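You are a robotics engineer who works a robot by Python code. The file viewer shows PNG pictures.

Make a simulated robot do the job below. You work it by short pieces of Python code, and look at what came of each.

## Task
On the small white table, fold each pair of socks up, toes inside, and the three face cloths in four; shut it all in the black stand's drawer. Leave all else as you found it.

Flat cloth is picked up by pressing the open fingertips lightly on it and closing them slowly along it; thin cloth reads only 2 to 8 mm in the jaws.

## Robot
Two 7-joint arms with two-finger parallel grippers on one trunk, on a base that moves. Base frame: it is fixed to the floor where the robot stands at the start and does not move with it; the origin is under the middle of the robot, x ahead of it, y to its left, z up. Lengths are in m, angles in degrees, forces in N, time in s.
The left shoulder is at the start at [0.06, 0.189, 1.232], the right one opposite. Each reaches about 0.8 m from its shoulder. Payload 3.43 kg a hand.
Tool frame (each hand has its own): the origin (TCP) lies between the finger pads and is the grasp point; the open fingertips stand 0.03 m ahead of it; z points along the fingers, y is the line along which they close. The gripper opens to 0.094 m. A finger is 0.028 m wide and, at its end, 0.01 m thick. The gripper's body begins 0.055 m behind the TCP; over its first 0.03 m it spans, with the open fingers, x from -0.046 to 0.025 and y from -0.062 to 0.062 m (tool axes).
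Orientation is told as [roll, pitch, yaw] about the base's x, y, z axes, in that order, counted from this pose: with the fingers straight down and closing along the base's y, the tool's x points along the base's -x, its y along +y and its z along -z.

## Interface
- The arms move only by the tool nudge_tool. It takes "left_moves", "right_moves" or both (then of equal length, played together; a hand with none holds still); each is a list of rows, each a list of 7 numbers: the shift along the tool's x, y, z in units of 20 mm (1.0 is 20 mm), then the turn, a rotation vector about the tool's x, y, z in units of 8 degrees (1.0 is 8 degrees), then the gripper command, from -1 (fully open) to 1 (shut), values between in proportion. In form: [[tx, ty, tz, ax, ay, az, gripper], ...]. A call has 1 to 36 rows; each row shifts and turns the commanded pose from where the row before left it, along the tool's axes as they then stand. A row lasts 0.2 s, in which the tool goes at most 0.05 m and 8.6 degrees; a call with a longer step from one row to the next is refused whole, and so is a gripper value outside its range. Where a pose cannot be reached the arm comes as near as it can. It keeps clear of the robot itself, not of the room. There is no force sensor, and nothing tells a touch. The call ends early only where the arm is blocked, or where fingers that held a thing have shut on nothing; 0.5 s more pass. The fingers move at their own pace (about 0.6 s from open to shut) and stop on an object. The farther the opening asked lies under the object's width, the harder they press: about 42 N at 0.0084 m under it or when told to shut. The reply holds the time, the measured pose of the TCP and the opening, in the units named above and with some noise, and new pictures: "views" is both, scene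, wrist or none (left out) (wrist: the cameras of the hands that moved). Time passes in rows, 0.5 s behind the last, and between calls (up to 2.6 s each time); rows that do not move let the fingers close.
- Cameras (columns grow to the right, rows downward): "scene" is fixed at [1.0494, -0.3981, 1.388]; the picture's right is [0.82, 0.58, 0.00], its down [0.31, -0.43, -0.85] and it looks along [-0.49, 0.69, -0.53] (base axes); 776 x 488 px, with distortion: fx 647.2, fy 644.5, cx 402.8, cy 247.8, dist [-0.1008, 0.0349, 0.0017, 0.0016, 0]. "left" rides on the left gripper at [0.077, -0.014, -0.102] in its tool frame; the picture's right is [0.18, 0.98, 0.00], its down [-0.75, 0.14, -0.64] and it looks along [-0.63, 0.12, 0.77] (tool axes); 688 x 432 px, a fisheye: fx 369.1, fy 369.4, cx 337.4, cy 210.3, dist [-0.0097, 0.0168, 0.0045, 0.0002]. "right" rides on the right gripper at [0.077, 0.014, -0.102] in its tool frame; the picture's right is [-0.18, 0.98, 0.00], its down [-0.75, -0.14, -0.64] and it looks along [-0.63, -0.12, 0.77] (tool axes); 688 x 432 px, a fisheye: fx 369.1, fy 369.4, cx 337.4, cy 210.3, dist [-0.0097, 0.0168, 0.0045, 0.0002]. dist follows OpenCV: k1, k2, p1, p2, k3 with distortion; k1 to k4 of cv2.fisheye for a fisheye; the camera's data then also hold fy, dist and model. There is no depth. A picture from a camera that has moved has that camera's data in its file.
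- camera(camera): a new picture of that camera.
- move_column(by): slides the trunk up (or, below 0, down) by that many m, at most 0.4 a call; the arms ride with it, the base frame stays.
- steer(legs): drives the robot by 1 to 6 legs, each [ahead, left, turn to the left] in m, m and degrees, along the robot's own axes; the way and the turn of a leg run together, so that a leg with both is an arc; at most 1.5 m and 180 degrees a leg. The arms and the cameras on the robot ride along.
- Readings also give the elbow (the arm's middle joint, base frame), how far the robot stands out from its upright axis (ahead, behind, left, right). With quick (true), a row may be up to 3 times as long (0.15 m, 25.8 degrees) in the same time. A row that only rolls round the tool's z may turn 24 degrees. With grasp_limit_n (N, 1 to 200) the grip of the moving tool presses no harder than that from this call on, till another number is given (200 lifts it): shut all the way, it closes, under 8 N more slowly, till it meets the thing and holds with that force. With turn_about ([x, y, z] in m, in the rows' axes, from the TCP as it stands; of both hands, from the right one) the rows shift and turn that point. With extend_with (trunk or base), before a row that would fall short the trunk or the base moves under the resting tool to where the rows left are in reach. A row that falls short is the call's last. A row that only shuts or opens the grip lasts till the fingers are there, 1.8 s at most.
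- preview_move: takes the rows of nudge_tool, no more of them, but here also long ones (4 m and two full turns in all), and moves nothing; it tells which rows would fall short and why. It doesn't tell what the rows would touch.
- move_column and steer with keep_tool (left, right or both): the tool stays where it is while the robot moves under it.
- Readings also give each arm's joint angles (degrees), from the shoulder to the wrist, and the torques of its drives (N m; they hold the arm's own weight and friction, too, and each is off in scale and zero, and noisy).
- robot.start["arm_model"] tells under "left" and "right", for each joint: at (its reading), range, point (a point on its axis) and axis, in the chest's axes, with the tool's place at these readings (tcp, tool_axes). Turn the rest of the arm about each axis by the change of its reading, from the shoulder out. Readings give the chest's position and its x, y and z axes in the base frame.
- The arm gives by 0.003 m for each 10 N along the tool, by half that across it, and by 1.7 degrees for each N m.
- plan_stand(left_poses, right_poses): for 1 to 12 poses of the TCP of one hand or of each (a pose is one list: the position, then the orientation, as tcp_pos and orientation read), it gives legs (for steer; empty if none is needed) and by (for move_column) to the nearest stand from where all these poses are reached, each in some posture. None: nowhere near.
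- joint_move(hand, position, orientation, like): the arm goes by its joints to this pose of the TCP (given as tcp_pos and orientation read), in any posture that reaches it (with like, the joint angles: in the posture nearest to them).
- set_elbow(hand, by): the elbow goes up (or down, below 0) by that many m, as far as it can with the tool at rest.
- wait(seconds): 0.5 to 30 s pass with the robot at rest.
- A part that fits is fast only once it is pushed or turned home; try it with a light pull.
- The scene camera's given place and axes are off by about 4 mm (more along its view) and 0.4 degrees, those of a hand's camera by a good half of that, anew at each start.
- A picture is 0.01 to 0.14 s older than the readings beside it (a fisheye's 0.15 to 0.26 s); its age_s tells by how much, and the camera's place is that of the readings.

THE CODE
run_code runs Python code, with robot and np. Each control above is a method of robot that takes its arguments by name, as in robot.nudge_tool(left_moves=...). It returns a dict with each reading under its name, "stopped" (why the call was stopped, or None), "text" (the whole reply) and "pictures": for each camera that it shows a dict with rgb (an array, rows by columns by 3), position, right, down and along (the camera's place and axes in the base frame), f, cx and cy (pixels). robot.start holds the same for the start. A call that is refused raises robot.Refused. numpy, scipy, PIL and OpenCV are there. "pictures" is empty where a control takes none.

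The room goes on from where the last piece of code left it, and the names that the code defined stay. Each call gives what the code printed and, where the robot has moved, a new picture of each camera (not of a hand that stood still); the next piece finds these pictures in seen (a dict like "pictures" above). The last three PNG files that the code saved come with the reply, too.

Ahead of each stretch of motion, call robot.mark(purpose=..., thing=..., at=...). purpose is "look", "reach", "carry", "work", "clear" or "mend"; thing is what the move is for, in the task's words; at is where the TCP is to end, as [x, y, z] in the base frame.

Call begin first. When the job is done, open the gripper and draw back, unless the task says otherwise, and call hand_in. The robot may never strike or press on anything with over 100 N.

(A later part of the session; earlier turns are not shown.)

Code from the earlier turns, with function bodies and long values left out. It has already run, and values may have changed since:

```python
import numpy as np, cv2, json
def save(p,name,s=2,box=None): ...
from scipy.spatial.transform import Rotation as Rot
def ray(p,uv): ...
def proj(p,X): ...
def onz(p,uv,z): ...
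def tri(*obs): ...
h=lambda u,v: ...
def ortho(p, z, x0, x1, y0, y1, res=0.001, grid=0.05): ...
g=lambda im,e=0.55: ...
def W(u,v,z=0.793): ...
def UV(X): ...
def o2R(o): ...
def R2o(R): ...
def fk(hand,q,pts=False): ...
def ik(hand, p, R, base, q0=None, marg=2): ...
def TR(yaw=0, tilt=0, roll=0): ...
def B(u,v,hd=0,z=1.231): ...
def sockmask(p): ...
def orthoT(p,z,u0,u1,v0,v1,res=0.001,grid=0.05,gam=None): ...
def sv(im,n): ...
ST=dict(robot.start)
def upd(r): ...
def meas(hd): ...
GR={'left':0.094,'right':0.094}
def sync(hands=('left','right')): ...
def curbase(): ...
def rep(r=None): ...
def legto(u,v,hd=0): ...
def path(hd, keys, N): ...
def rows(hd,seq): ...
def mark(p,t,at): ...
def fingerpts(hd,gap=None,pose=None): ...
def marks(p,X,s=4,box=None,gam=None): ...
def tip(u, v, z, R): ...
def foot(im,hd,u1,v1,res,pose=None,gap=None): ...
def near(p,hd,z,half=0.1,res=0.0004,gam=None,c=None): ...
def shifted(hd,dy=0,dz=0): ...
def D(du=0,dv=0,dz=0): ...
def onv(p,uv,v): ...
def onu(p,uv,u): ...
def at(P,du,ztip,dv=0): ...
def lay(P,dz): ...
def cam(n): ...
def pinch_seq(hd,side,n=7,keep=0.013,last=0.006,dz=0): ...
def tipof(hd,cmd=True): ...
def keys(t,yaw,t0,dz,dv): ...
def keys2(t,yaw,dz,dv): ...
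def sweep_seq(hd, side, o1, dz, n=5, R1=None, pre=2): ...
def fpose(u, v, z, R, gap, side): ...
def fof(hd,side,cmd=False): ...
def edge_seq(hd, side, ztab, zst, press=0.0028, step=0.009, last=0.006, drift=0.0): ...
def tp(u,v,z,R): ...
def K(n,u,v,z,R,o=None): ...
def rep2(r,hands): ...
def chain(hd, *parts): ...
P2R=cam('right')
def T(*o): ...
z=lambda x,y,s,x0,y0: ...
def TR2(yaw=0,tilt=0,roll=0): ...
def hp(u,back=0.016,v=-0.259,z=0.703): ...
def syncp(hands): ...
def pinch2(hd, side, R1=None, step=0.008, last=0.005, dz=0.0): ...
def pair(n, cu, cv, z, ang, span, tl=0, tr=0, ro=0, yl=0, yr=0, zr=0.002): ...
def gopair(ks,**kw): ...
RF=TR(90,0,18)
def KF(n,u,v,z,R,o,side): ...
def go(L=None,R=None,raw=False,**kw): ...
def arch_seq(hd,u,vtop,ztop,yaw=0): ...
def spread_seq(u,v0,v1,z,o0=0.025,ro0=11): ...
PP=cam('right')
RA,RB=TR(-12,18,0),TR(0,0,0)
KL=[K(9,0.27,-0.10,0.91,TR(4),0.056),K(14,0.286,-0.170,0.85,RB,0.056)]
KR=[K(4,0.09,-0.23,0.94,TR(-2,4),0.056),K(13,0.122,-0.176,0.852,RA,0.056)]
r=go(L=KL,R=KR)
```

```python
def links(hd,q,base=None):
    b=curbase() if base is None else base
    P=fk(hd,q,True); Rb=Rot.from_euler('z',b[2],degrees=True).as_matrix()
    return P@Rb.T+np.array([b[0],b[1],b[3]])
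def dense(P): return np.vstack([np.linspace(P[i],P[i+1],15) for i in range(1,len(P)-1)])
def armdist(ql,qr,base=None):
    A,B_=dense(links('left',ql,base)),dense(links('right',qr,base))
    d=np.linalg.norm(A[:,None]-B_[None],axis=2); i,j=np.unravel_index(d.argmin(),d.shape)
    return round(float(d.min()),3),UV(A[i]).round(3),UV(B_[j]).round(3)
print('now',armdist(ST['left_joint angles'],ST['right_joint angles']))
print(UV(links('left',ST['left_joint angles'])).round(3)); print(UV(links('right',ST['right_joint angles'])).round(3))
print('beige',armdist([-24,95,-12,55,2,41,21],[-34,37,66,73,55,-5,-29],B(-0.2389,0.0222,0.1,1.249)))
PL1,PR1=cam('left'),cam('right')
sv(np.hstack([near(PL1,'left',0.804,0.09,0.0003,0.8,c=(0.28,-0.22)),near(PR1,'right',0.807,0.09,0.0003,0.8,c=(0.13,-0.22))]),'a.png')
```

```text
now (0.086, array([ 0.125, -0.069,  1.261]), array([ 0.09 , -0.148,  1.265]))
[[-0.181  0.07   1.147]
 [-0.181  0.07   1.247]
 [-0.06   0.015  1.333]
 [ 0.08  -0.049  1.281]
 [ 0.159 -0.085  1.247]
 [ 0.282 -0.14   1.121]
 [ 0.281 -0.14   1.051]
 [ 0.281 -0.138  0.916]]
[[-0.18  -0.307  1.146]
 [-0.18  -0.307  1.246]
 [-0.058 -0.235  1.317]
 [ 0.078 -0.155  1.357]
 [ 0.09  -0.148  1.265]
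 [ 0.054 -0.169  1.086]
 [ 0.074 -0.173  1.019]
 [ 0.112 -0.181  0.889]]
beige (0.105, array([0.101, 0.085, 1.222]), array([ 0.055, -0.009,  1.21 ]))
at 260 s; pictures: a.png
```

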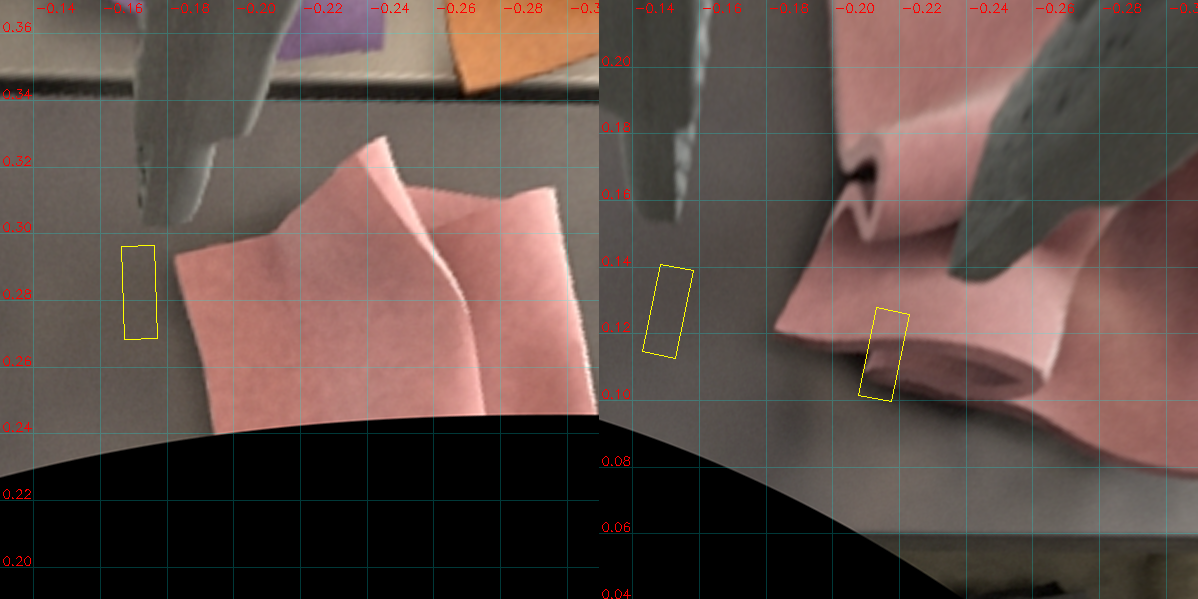

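```python
GR['left']=0.056; GR['right']=0.056
def mind(L=None,R=None,raw=False):
    K_={k:v for k,v in(('left',L),('right',R)) if v}
    if raw: N=max(len(v) for v in K_.values()); SQ={k:list(v)+[v[-1]]*(N-len(v)) for k,v in K_.items()}
    else: N=max(v[-1][0] for v in K_.values()); SQ={hd:path(hd,v,N) for hd,v in K_.items()}
    q={hd:np.array(ST[hd+'_joint angles']) for hd in('left','right')}; out=[]
    for i in range(N):
        for hd in SQ: q[hd]=ik(hd,SQ[hd][i][0],SQ[hd][i][1],curbase(),q[hd],0)[0]
        out.append(armdist(q['left'],q['right'])[0])
    return out
RB=TR(2,0,2)
KR=[K(5,0.10,-0.275,0.895,TR(-6,8),0.056)]
KL=[(3,None,None,None),(8,fpose(0.279,-0.197,0.825,RB,0.056,-1),RB,0.056),(11,fpose(0.279,-0.197,0.7985,RB,0.056,-1),RB,0.056)]
print(mind(KL,KR))
mark('mend','pink face cloth, far corner',KL[-1][1])
r=go(L=KL,R=KR)
print(fof('left',1),fof('left',-1),armdist(ST['left_joint angles'],ST['right_joint angles']))
```

```text
[0.114, 0.143, 0.168, 0.184, 0.185, 0.179, 0.174, 0.173, 0.174, 0.176, 0.177]
left tip [ 0.2783 -0.1694  0.8023] err [0.  0.  2.9] 0.7 gap 0.0544 q [-28, 79, 27, 29, -2, 46, 32] tq [-0.56, -15.32, -4.3, -4.28] cz 1.2448
right tip [ 0.1004 -0.2753  0.8927] err [ 0.3 -0.2 -0.6] 0.2 gap 0.0561 q [-8, 54, 2, 138, 6, -22, 9] tq [-0.19, -10.97, -5.3, 0.26] cz 1.2448
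[ 0.2774     -0.1422      0.80301622] [ 0.2792     -0.1966      0.80161622] (0.177, array([ 0.154, -0.109,  1.169]), array([ 0.082, -0.269,  1.192]))
at 264 s; pictures: scene, right, left
```

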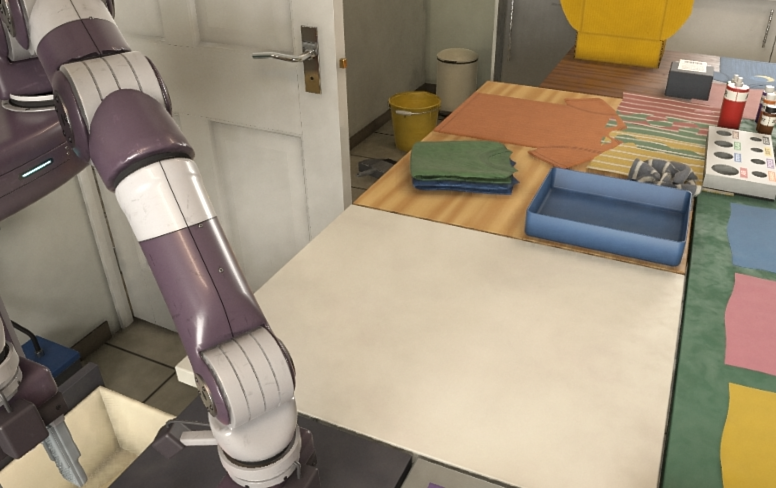

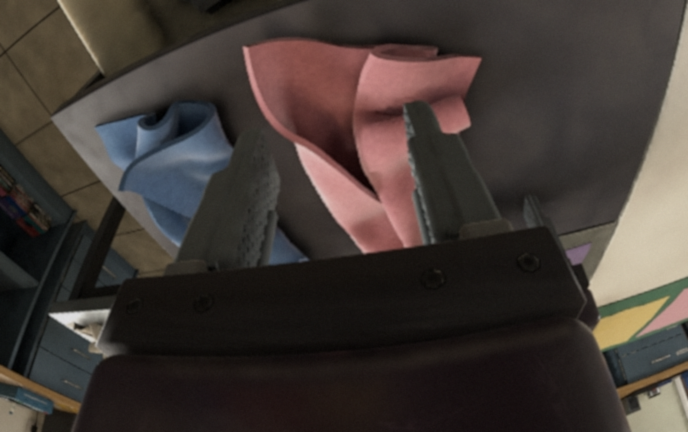

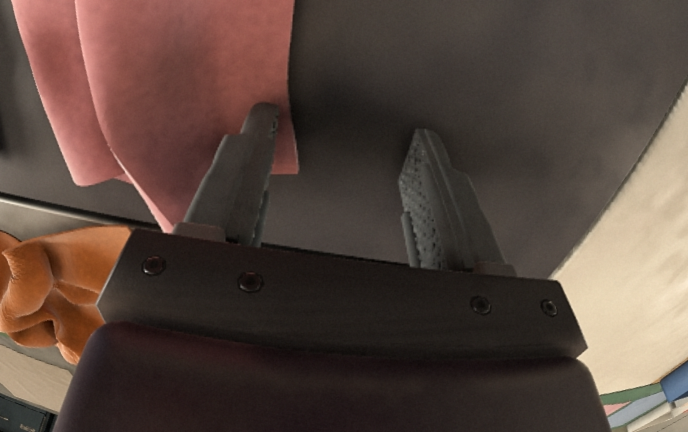

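```python
RB2=TR(0,0,0)
mark('work','pink face cloth, slide the far corner free',fpose(0.292,-0.127,0.7988,RB,0.056,-1))
KL=[(1,fpose(0.279,-0.193,0.799,RB,0.056,-1),RB,None),(7,fpose(0.292,-0.127,0.799,RB,0.056,-1),RB,None),(8,None,None,None),(10,fpose(0.292,-0.131,0.82,RB2,0.056,-1),RB2,None),(12,fpose(0.293,-0.155,0.828,RB2,0.056,-1),RB2,None)]
r=go(L=KL)
PL1,PR1=cam('left'),cam('right')
sv(np.hstack([near(PL1,'left',0.803,0.09,0.0003,0.8,c=(0.28,-0.17)),near(PR1,'right',0.807,0.09,0.0003,0.8,c=(0.13,-0.2))]),'a.png')
```

```text
left tip [ 0.293  -0.1263  0.8293] err [-0.1  0.6  1.3] 0.3 gap 0.0546 q [-23, 70, 32, 35, 0, 44, 23] tq [-0.55, -17.37, -5.69, -5.5] cz 1.2447
at 267 s; pictures: scene, left, a.png
```

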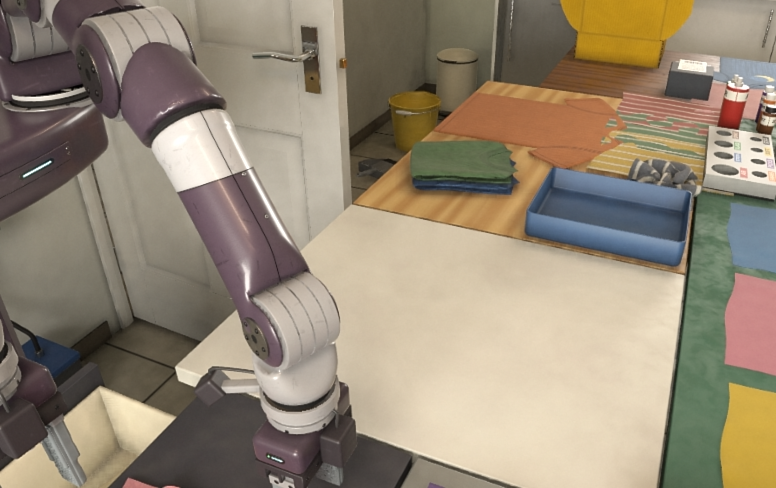

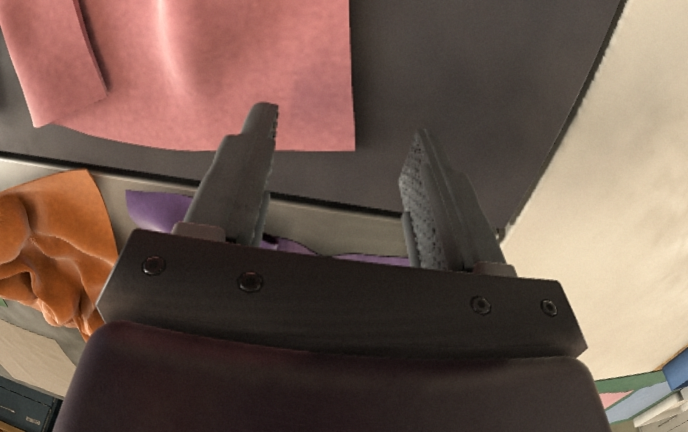

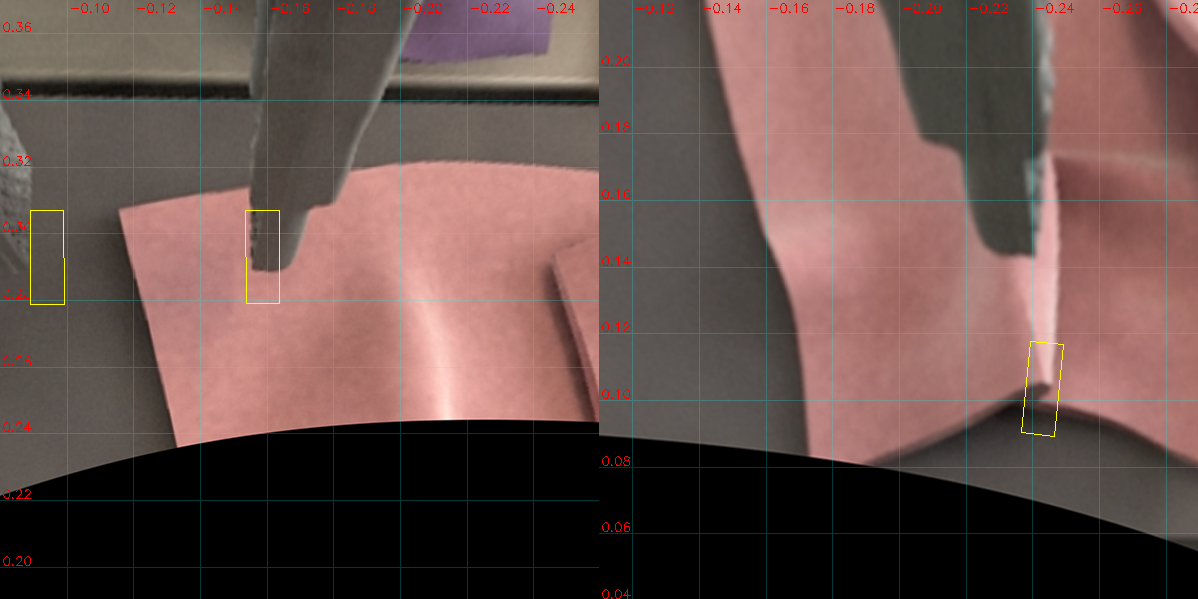

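```python
syncp(['left','right'])
RB=TR(13,0,-1.5); RA=TR(12,3,-1.5)
KL=[(3,fpose(0.3025,-0.165,0.812,RB,0.054,-1),RB,0.054),(6,fpose(0.3025,-0.165,0.7985,RB,0.054,-1),RB,0.054)]
KR=[(7,fpose(0.098,-0.222,0.838,RA,0.054,-1),RA,0.054)]
print(mind(KL,KR))
mark('reach','pink face cloth',KL[-1][1])
r=go(L=KL,R=KR)
print(fof('left',1),fof('left',-1),armdist(ST['left_joint angles'],ST['right_joint angles']))
PL1,PR1=cam('left'),cam('right')
sv(np.hstack([near(PL1,'left',0.802,0.08,0.0003,0.8),near(PR1,'right',0.805,0.08,0.0003,0.8)]),'a.png')
```

```text
[0.197, 0.184, 0.171, 0.159, 0.147, 0.135, 0.123]
left tip [ 0.2962 -0.1387  0.8005] err [-0.4  0.3  2.7] 0.7 gap 0.0544 q [-23, 78, 27, 30, 2, 43, 34] tq [-0.7, -13.35, -3.75, -3.76] cz 1.2448
right tip [ 0.0933 -0.1951  0.8371] err [ 0.8  0.5 -0.3] 0.2 gap 0.0561 q [-24, 65, 1, 125, 9, -14, 3] tq [-0.23, -12.05, -5.94, 0.21] cz 1.2448
[ 0.2901     -0.1122      0.79947906] [ 0.3022     -0.1652      0.80157906] (0.123, array([ 0.139, -0.065,  1.183]), array([ 0.102, -0.181,  1.202]))
at 269 s; pictures: scene, right, left, a.png
```

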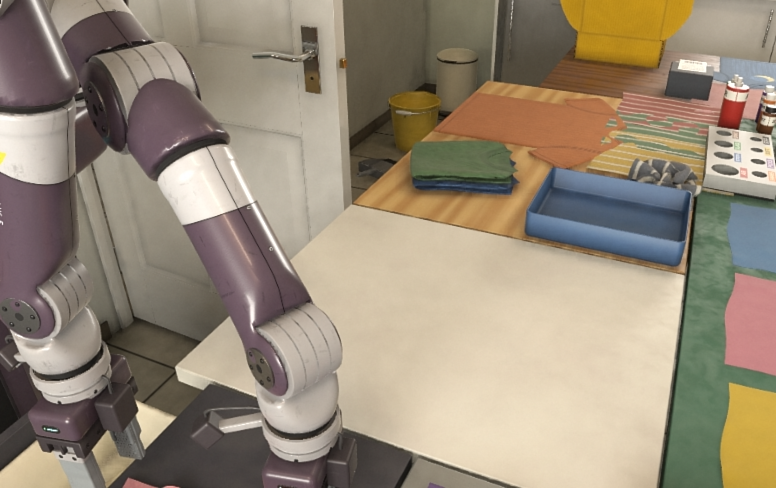

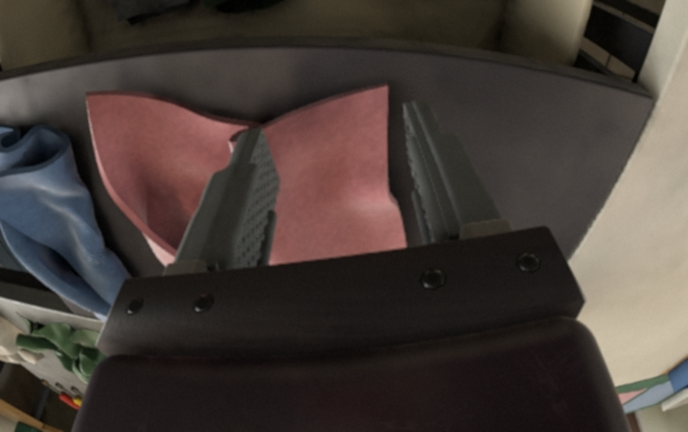

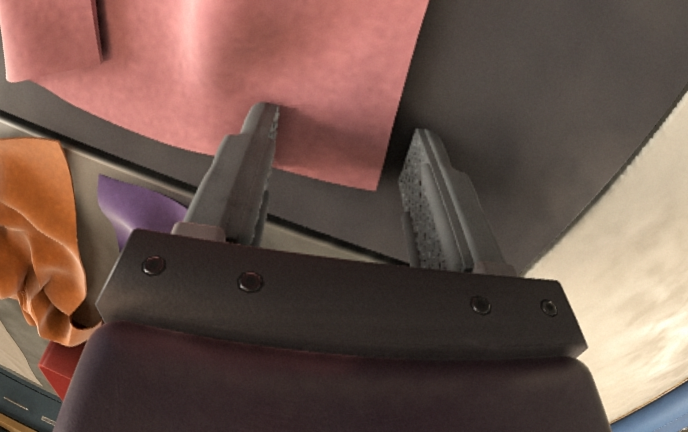

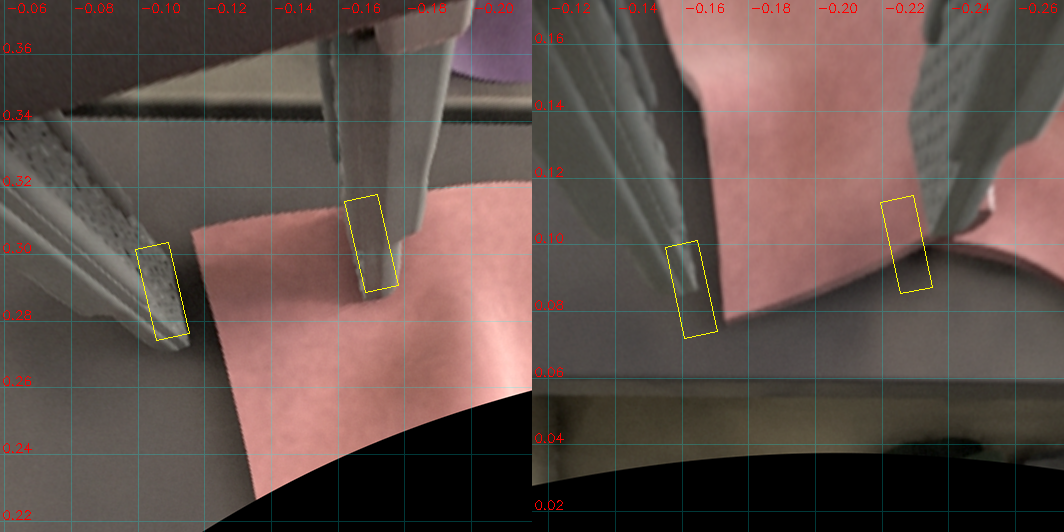

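```python
syncp(['right'])
RA=TR(13,3,-1.5)
KR=[(3,fpose(0.107,-0.215,0.813,RA,0.054,-1),RA,0.054),(5,fpose(0.107,-0.215,0.8015,RA,0.054,-1),RA,0.054),(6,None,None,None)]
sr=chain('right',KR,lambda:pinch2('right',0.5,TR(13,3,-0.5),dz=0.0005))
sl=chain('left',[(6,None,None,None)],lambda:pinch2('left',0.9,TR(13,0,-0.5),dz=0.0005))
print(mind(sl,sr,True))
r=go(L=sl,R=sr,raw=True,grasp_limit_n=200)
```

```text
[0.118, 0.115, 0.112, 0.111, 0.11, 0.11, 0.11, 0.111, 0.111, 0.112, 0.112, 0.112, 0.112, 0.112]
left tip [ 0.2928 -0.1187  0.8031] err [ 0.8 -1.2  5. ] 1.1 gap 0.0063 q [-22, 74, 31, 33, 1, 41, 34] tq [0.15, -10.66, -1.94, -1.26] cz 1.2449
right tip [ 0.0994 -0.1768  0.8078] err [0.9 0.2 6.5] 0.6 gap 0.0067 q [-26, 70, 2, 118, 7, -14, 6] tq [-0.11, -6.33, -2.69, -0.3] cz 1.2449
at 272 s; pictures: scene, right, left
```

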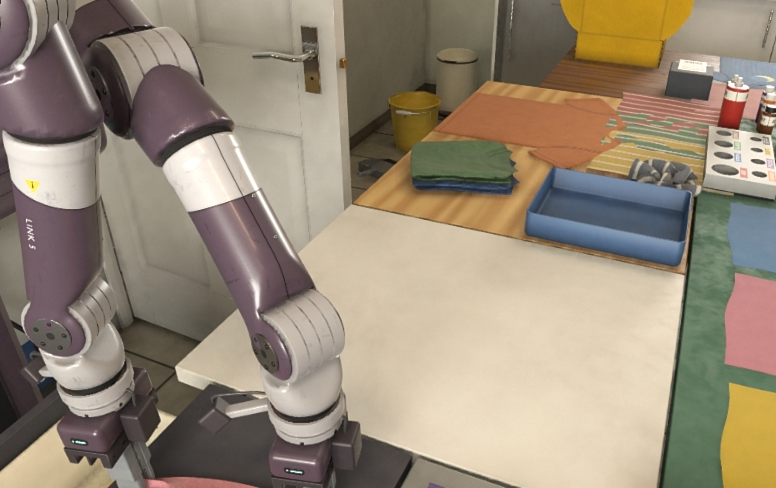

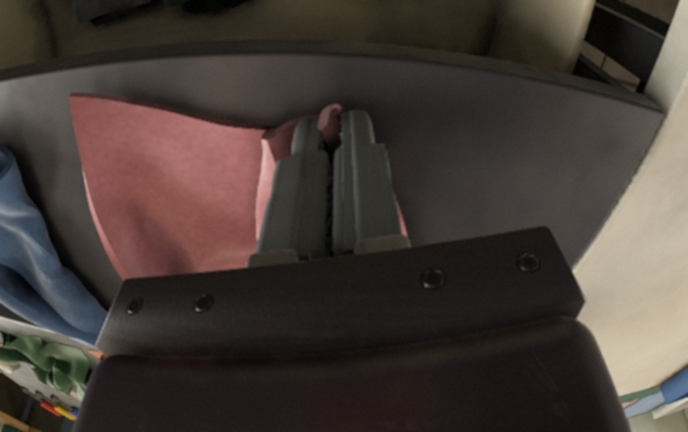

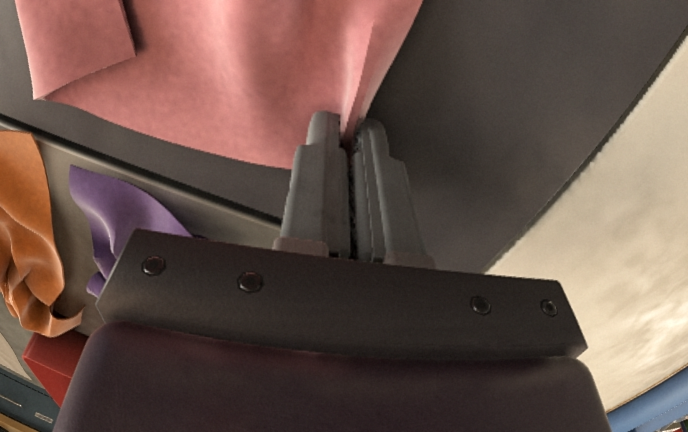

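```python
ks=[pair(3,0.197,-0.143,0.83,18,0.203,0,3,yl=-3,yr=-3),pair(9,0.205,-0.12,0.935,34,0.206,0,2)]
print(mind([k[0] for k in ks],[k[1] for k in ks]))
mark('carry','pink face cloth to the white table',W(0.26,-0.01,1.08))
r=gopair(ks)
sv(marks(cam('scene'),None,4,(60,300,400,488),1.0),'a.png')
```

```text
[0.114, 0.116, 0.119, 0.123, 0.13, 0.138, 0.148, 0.162, 0.173]
left tip [ 0.2888 -0.0629  0.9338] err [-1.8 -0.4 -1.1] 0.5 gap 0.0042 q [-16, 44, 40, 52, 0, 43, 50] tq [-0.37, -16.15, -5.97, -5.7] cz 1.2447
right tip [ 0.1183 -0.178   0.9361] err [-1.5 -0.4 -0.4] 0.4 gap 0.0063 q [-23, 48, -2, 129, 3, 3, -14] tq [-0.78, -10.69, -6.52, -1.33] cz 1.2447
at 275 s; pictures: scene, right, left, a.png
```

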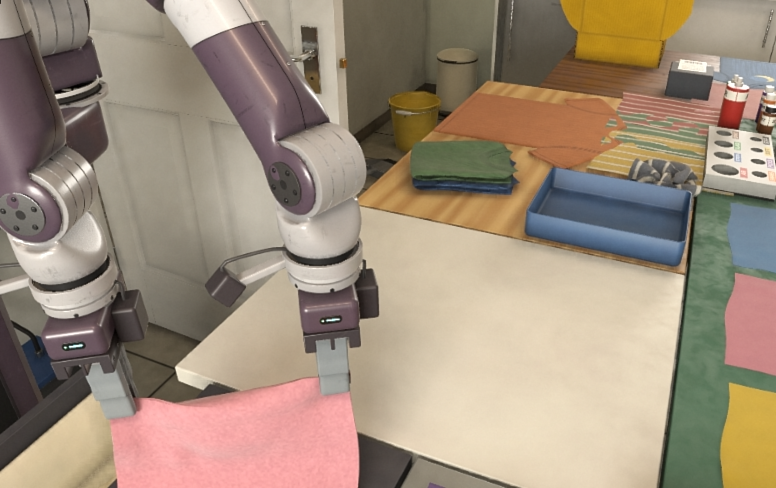

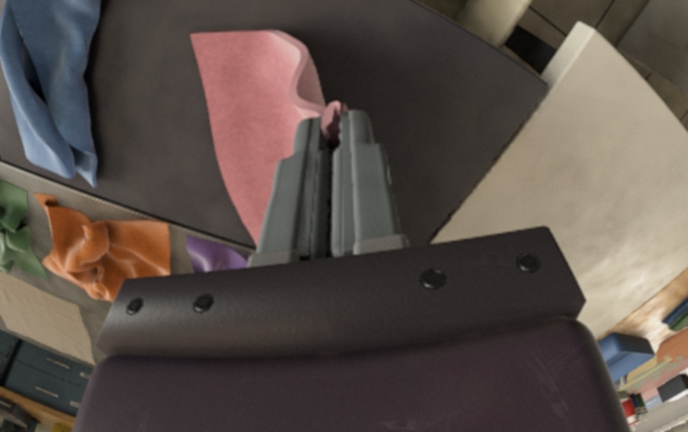

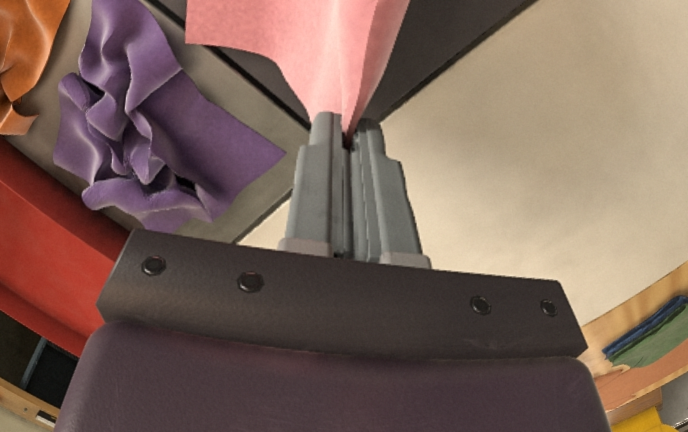

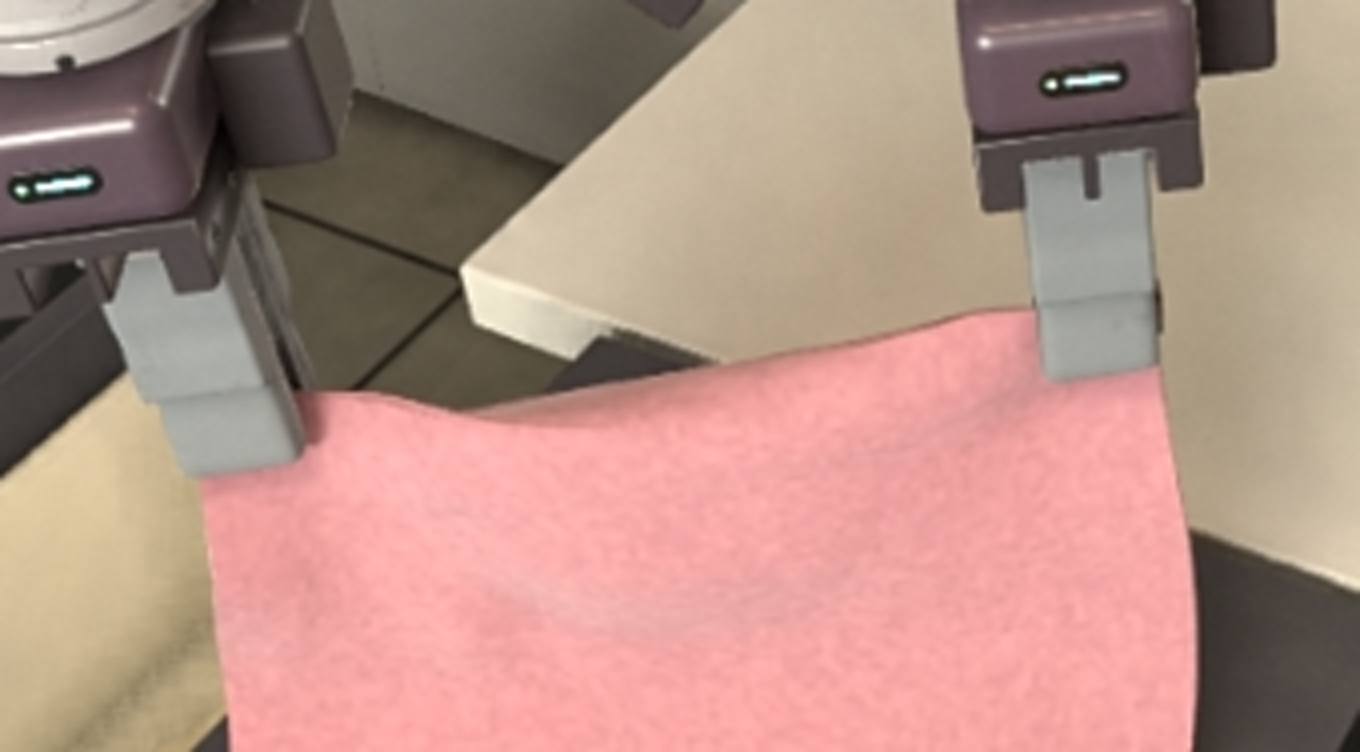

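```python
ks=[pair(6,0.225,-0.115,1.03,55,0.211,0,1),pair(12,0.26,-0.117,1.048,90,0.214,0,0)]
r=gopair(ks)
PBL2,PBR2=cam('left'),cam('right')
r=robot.steer(legs=[legto(-0.242,0.26)]); upd(r); sync(); rep(r)
s=cam('scene'); sv(marks(s,None,4,(340,100,500,340),1.0),'a.png')
```

```text
left tip [ 0.2583 -0.0108  1.0461] err [-1.9 -0.8 -1.9] 0.3 gap 0.0042 q [-11, 22, 41, 68, 0, 49, 101] tq [-0.48, -13.37, -5.84, -5.8] cz 1.2447
right tip [ 0.2592 -0.2248  1.0504] err [-0.8 -0.9  0.4] 0.3 gap 0.0061 q [-10, 48, -13, 103, 0, 42, -80] tq [-0.71, -13.1, -8.89, -4.35] cz 1.2447
left uvz [0.2611 0.3739 1.0765] err mm [0. 0. 0.] rot err 0.0 gap 0.0042 q [-10.6, 21.6, 41.2, 68.1, -0.1, 48.6, 100.7] tq [-0.87, -13.69, -5.59, -5.49, 0.03, -0.15, -0.05]
right uvz [0.2617 0.1599 1.0802] err mm [0. 0. 0.] rot err 0.0 gap 0.0061 q [-10.6, 47.5, -12.9, 103.0, 0.1, 42.0, -79.2] tq [-0.17, -13.56, -8.84, -4.19, -0.33, -0.1, -0.05]
t 280.7 base [-0.2377  0.2666] -0.1 chest z 1.2447 out [0.55, 0.25, 0.27, 0.26]
at 281 s; pictures: scene, right, left, a.png
```

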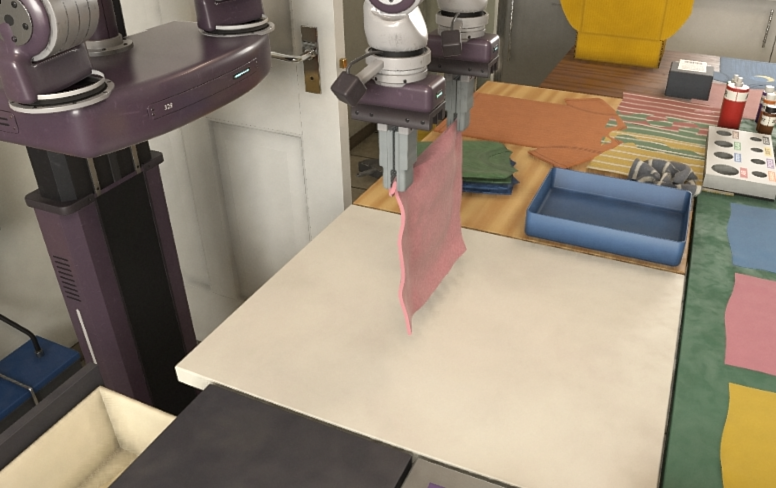

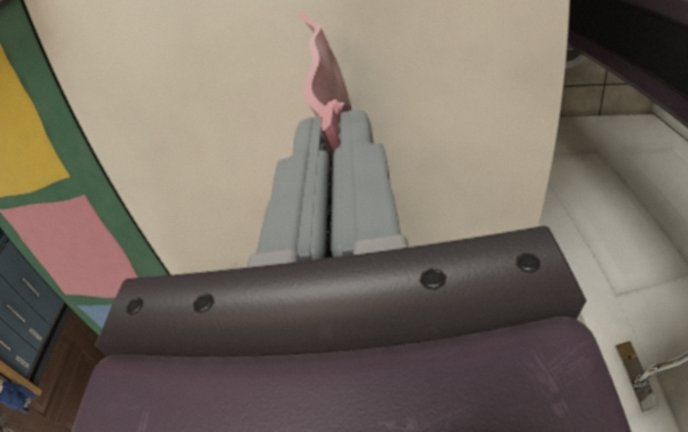

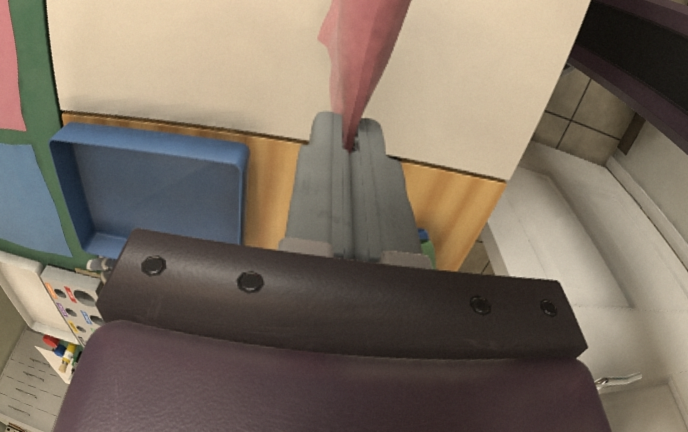

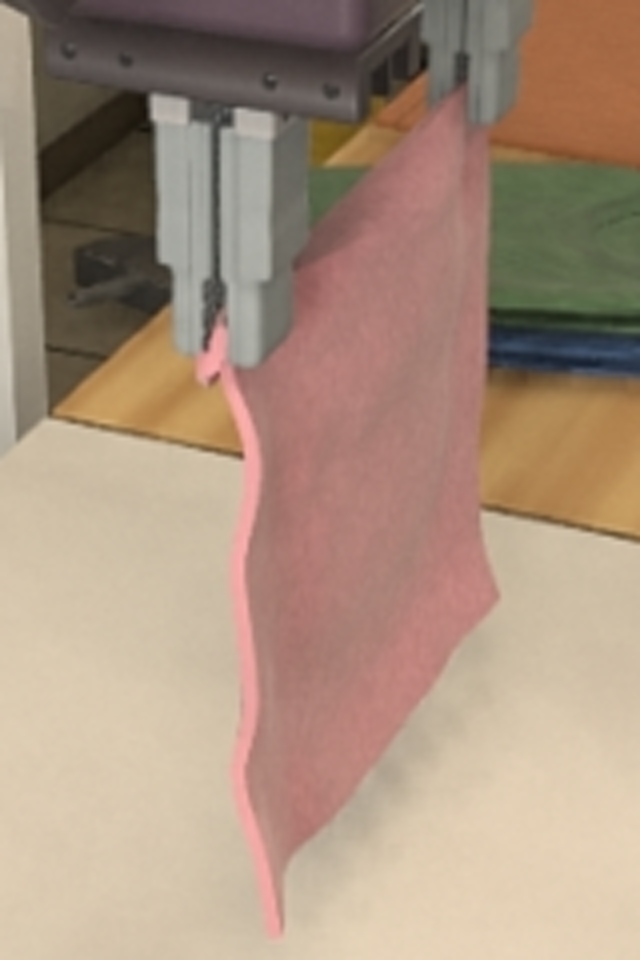

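```python
print(T((s,(409,333)),(cam('right'),(304,14))),T((s,(465,249)),(cam('left'),(319,40))))
cv_=0.266; sp=0.214
ks=[pair(3,0.295,cv_,1.03,90,sp),pair(6,0.283,cv_,0.998,90,sp),pair(10,0.215,cv_,0.952,90,sp),pair(14,0.135,cv_,0.90,90,sp),pair(18,0.095,cv_,0.872,90,sp)]
mark('work','lay the pink face cloth out',W(0.095,0.16,0.90))
r=gopair(ks)
s=cam('scene'); sv(orthoT(s,0.796,0.0,0.36,0.05,0.48,res=0.0005,grid=0.02,gam=1.3),'a.png')
```

```text
(array([0.2869, 0.1312, 0.8507]), [0.0003, 0.0003]) (array([0.2792, 0.3799, 0.8358]), [0.0003, 0.0003])
left tip [0.0947 0.3725 0.8712] err [-0.3 -0.6 -0.8] 0.3 gap 0.0042 q [-17, 21, 64, 89, -3, 6, 110] tq [-0.25, -10.05, -3.81, -1.38] cz 1.243
right tip [0.0948 0.159  0.8741] err [-0.2 -0.1  0.1] 0.2 gap 0.0061 q [-17, 52, 10, 125, -1, -7, -72] tq [-0.23, -10.61, -6.13, -0.09] cz 1.243
at 287 s; pictures: scene, right, left, a.png
```

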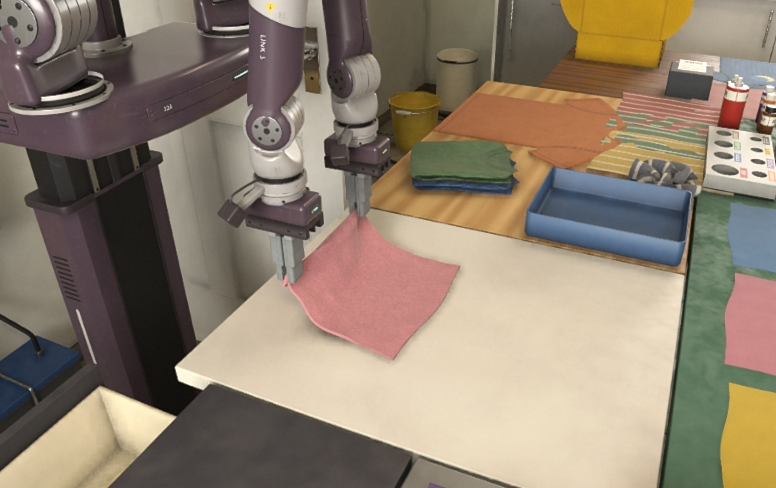

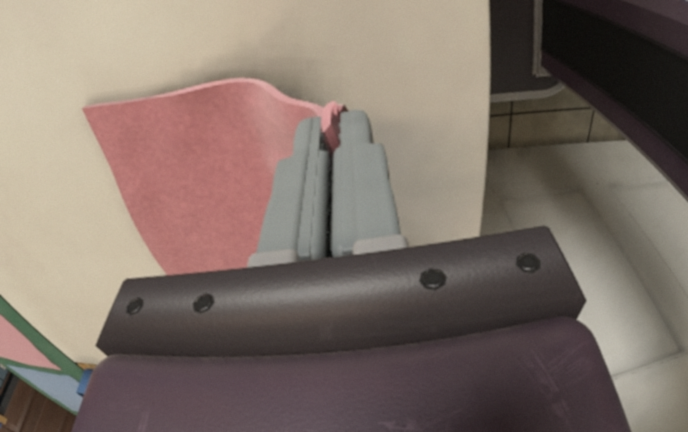

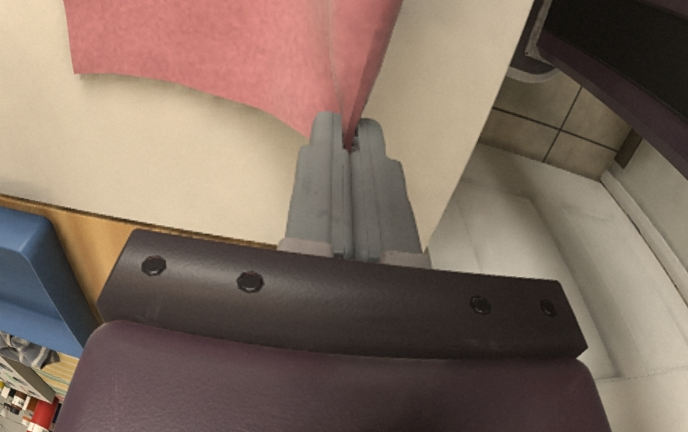

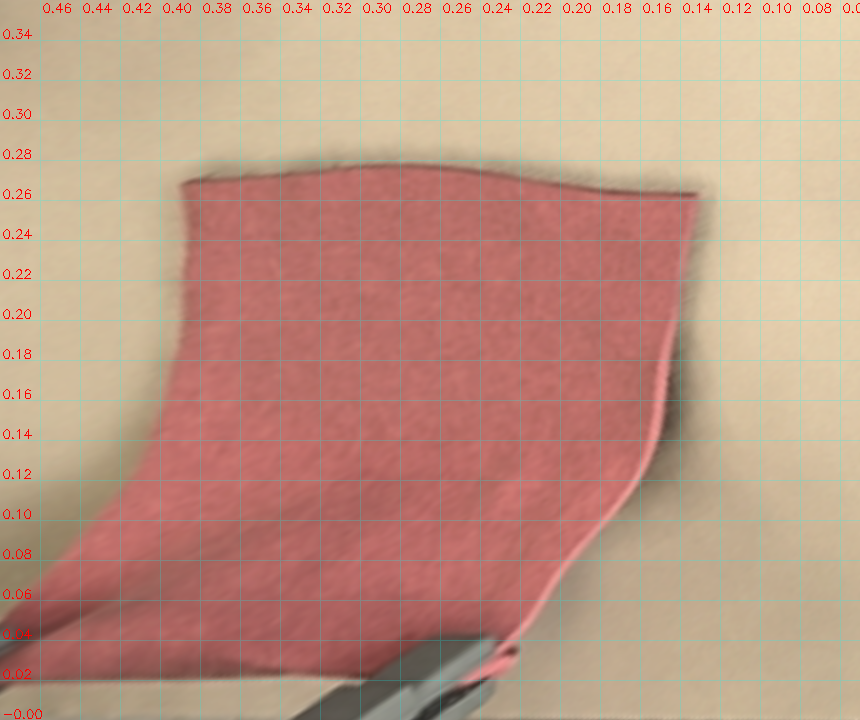

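```python
print(UV(onz(seen['left'],[(74,73)],0.801)),UV(onz(seen['right'],[(83,108)],0.804)))
def KK(n,ul,ur,cv,z,ro,sp=0.213):
    return K(n,ul,cv+sp/2,z,TR(90,0,ro),0),K(n,ur,cv-sp/2,z+0.002,TR(90,0,ro),0)
ks=[KK(4,0.139,0.135,0.263,0.890,0),KK(8,0.198,0.187,0.259,0.864,9),KK(12,0.222,0.210,0.256,0.822,18)]
mark('work','fold the pink face cloth in half',W(0.21,0.15,0.85))
r=gopair(ks)
sv(marks(cam('scene'),None,5,(290,200,490,380),1.0),'a.png')
```

```text
[[0.2702 0.379  0.801 ]] [[0.2674 0.1266 0.804 ]]
left tip [0.2217 0.3626 0.8211] err [-0.4  0.1 -0.8] 0.3 gap 0.0042 q [-11, 68, 29, 49, 4, 51, 98] tq [-0.18, -16.03, -5.05, -4.42] cz 1.2495
right tip [0.2098 0.149  0.8243] err [-0.4 -0.5  0.4] 0.3 gap 0.0048 q [-9, 80, -4, 80, 4, 42, -84] tq [-0.54, -14.05, -8.58, -2.68] cz 1.2495
at 290 s; pictures: scene, right, left, a.png
```

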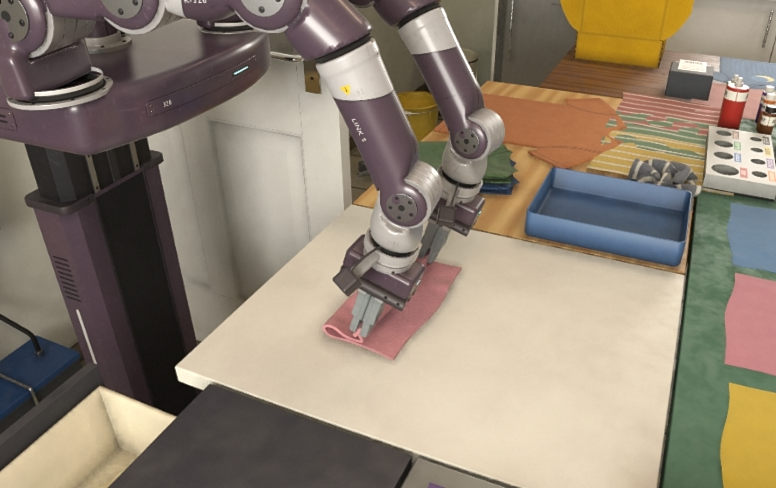

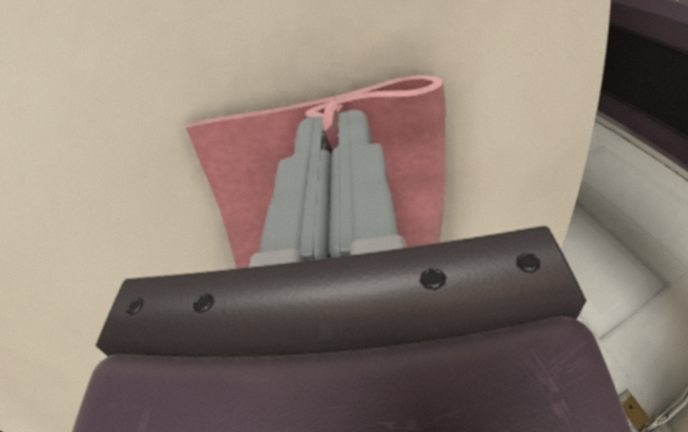

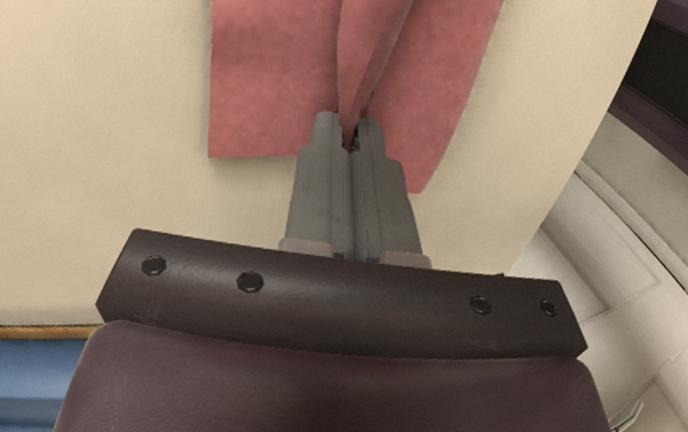

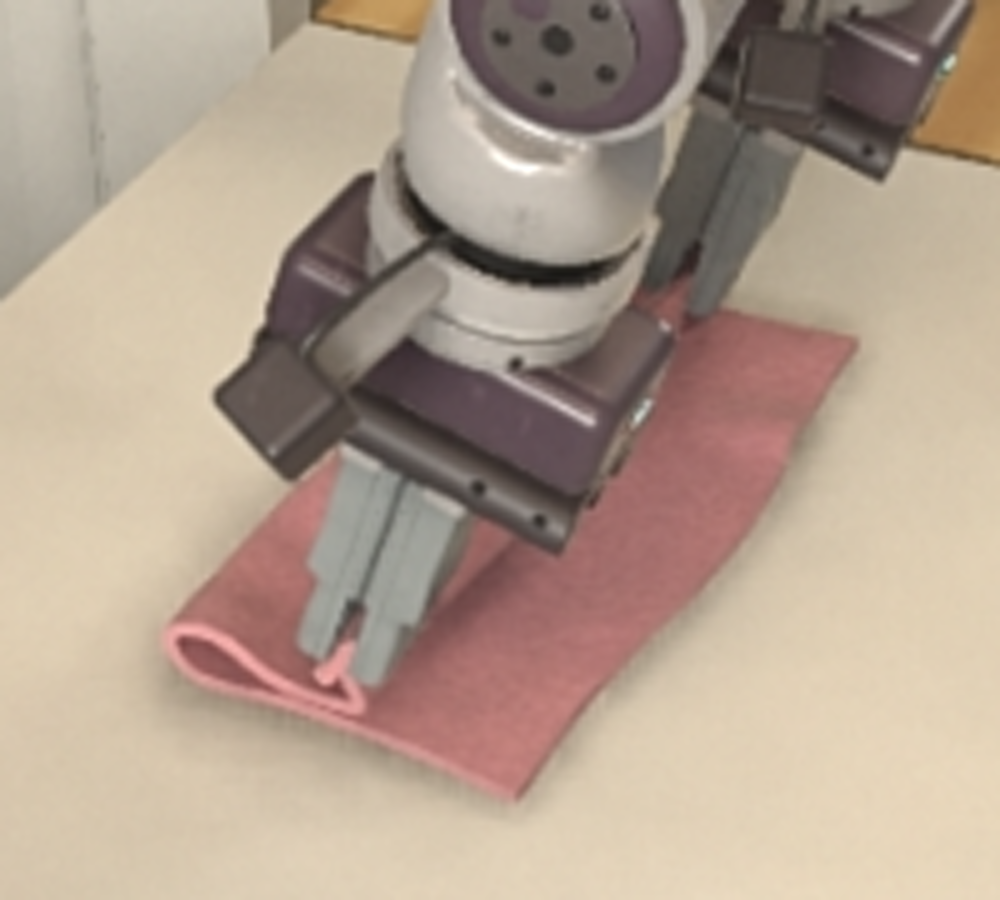

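```python
mark('clear','pink face cloth',W(0.25,0.15,0.89))
KL=[KF(1,0.222,0.363,0.823,RF,0.0,1),KF(4,0.225,0.363,0.830,RF,0.05,1),KF(8,0.238,0.366,0.868,TR(90,0,10),0.056,1)]
KR=[KF(1,0.210,0.1495,0.825,RF,0.0,1),KF(4,0.213,0.1495,0.832,RF,0.05,1),KF(8,0.227,0.150,0.87,TR(90,0,10),0.056,1)]
r=go(L=KL,R=KR)
sv(marks(cam('scene'),None,5,(290,200,490,380),1.0),'a.png')
```

```text
left tip [0.2661 0.366  0.8626] err [ 0.4  0.  -0.5] 0.3 gap 0.0565 q [-10, 66, 18, 61, 2, 44, 98] tq [-0.78, -16.72, -5.51, -4.2] cz 1.2501
right tip [0.2544 0.1493 0.8655] err [-0.2 -0.7  0.3] 0.1 gap 0.0561 q [-9, 75, -7, 82, 2, 39, -83] tq [-0.34, -15.15, -9.27, -3.14] cz 1.2501
at 292 s; pictures: scene, right, left, a.png
```

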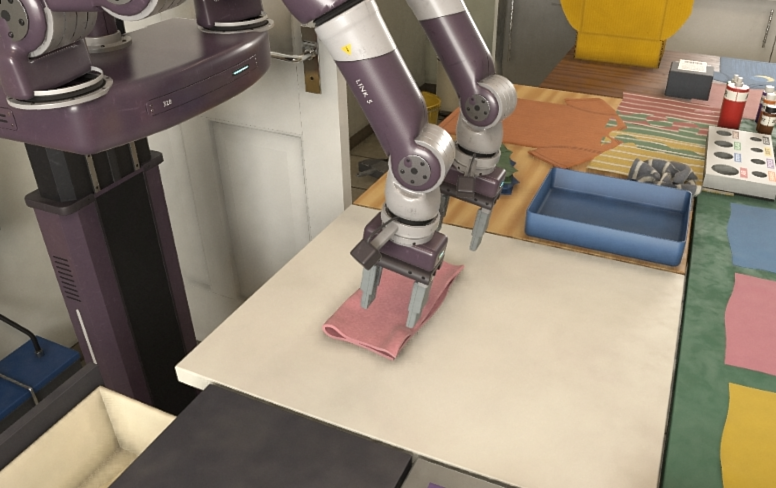

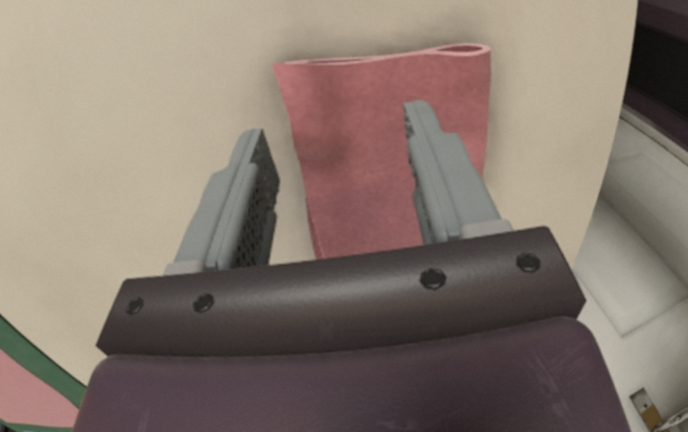

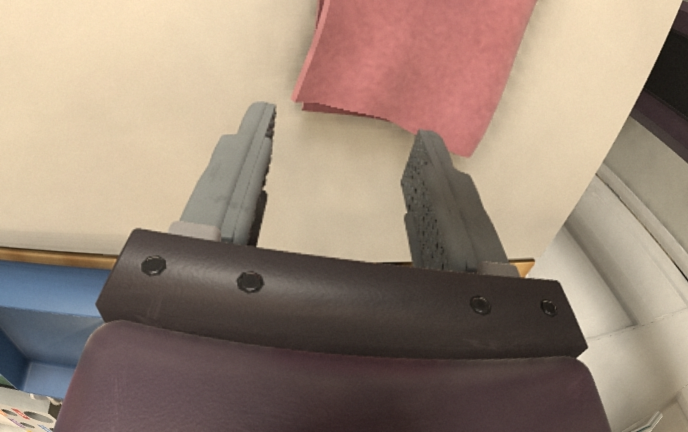

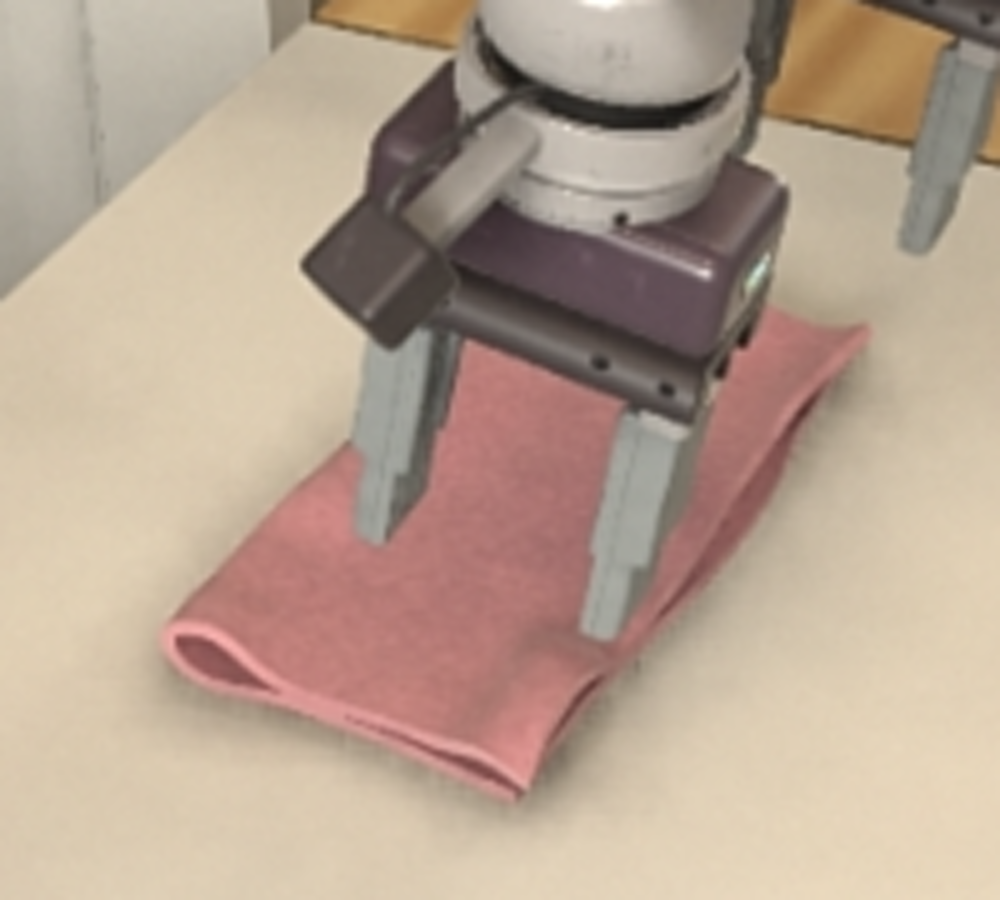

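```python
print('L',UV(onz(seen['left'],[(294,99),(469,156),(385,120)],0.806)),'R',UV(onz(seen['right'],[(274,65),(490,47),(390,57)],0.808)))
Rg=TR(0,0,-4.5)
mark('reach','left edge of the pink face cloth',fpose(0.208,0.333,0.805,Rg,0.058,-1))
KL=[K(3,0.25,0.40,0.90,TR(78,0,5),0.056),K(13,0.16,0.57,0.96,TR(20),0.056)]
KR=[K(3,0.25,0.165,0.885,TR(78,0,6),0.056),K(11,0.22,0.28,0.885,TR(30,0,0),0.058),(17,fpose(0.208,0.333,0.84,Rg,0.058,-1),Rg,0.058)]
print(min(mind(KL,KR)))
r=go(L=KL,R=KR)
sv(near(cam('right'),'right',0.807,0.1,0.0003,gam=1.0),'a.png')
sv(orthoT(cam('scene'),0.80,0.06,0.34,0.08,0.46,res=0.0005,grid=0.02,gam=1.0),'b.png')
```

```text
L [[0.2807 0.3689 0.806 ]
 [0.1598 0.395  0.806 ]
 [0.2267 0.3765 0.806 ]] R [[0.2731 0.1227 0.808 ]
 [0.1485 0.1365 0.808 ]
 [0.2115 0.133  0.808 ]]
0.196
left tip [0.1594 0.5698 0.9598] err [-0.6 -0.1 -0.2] 0.1 gap 0.0565 q [19, 30, 29, 102, 0, 19, 1] tq [-0.78, -12.2, -3.89, -2.99] cz 1.2511
right tip [0.2085 0.3605 0.8389] err [ 0.5 -1.4  1.2] 0.1 gap 0.059 q [-38, 79, -4, 73, -6, 34, 43] tq [-0.41, -15.55, -9.74, -4.02] cz 1.2511
at 297 s; pictures: scene, right, left, a.png, b.png
```

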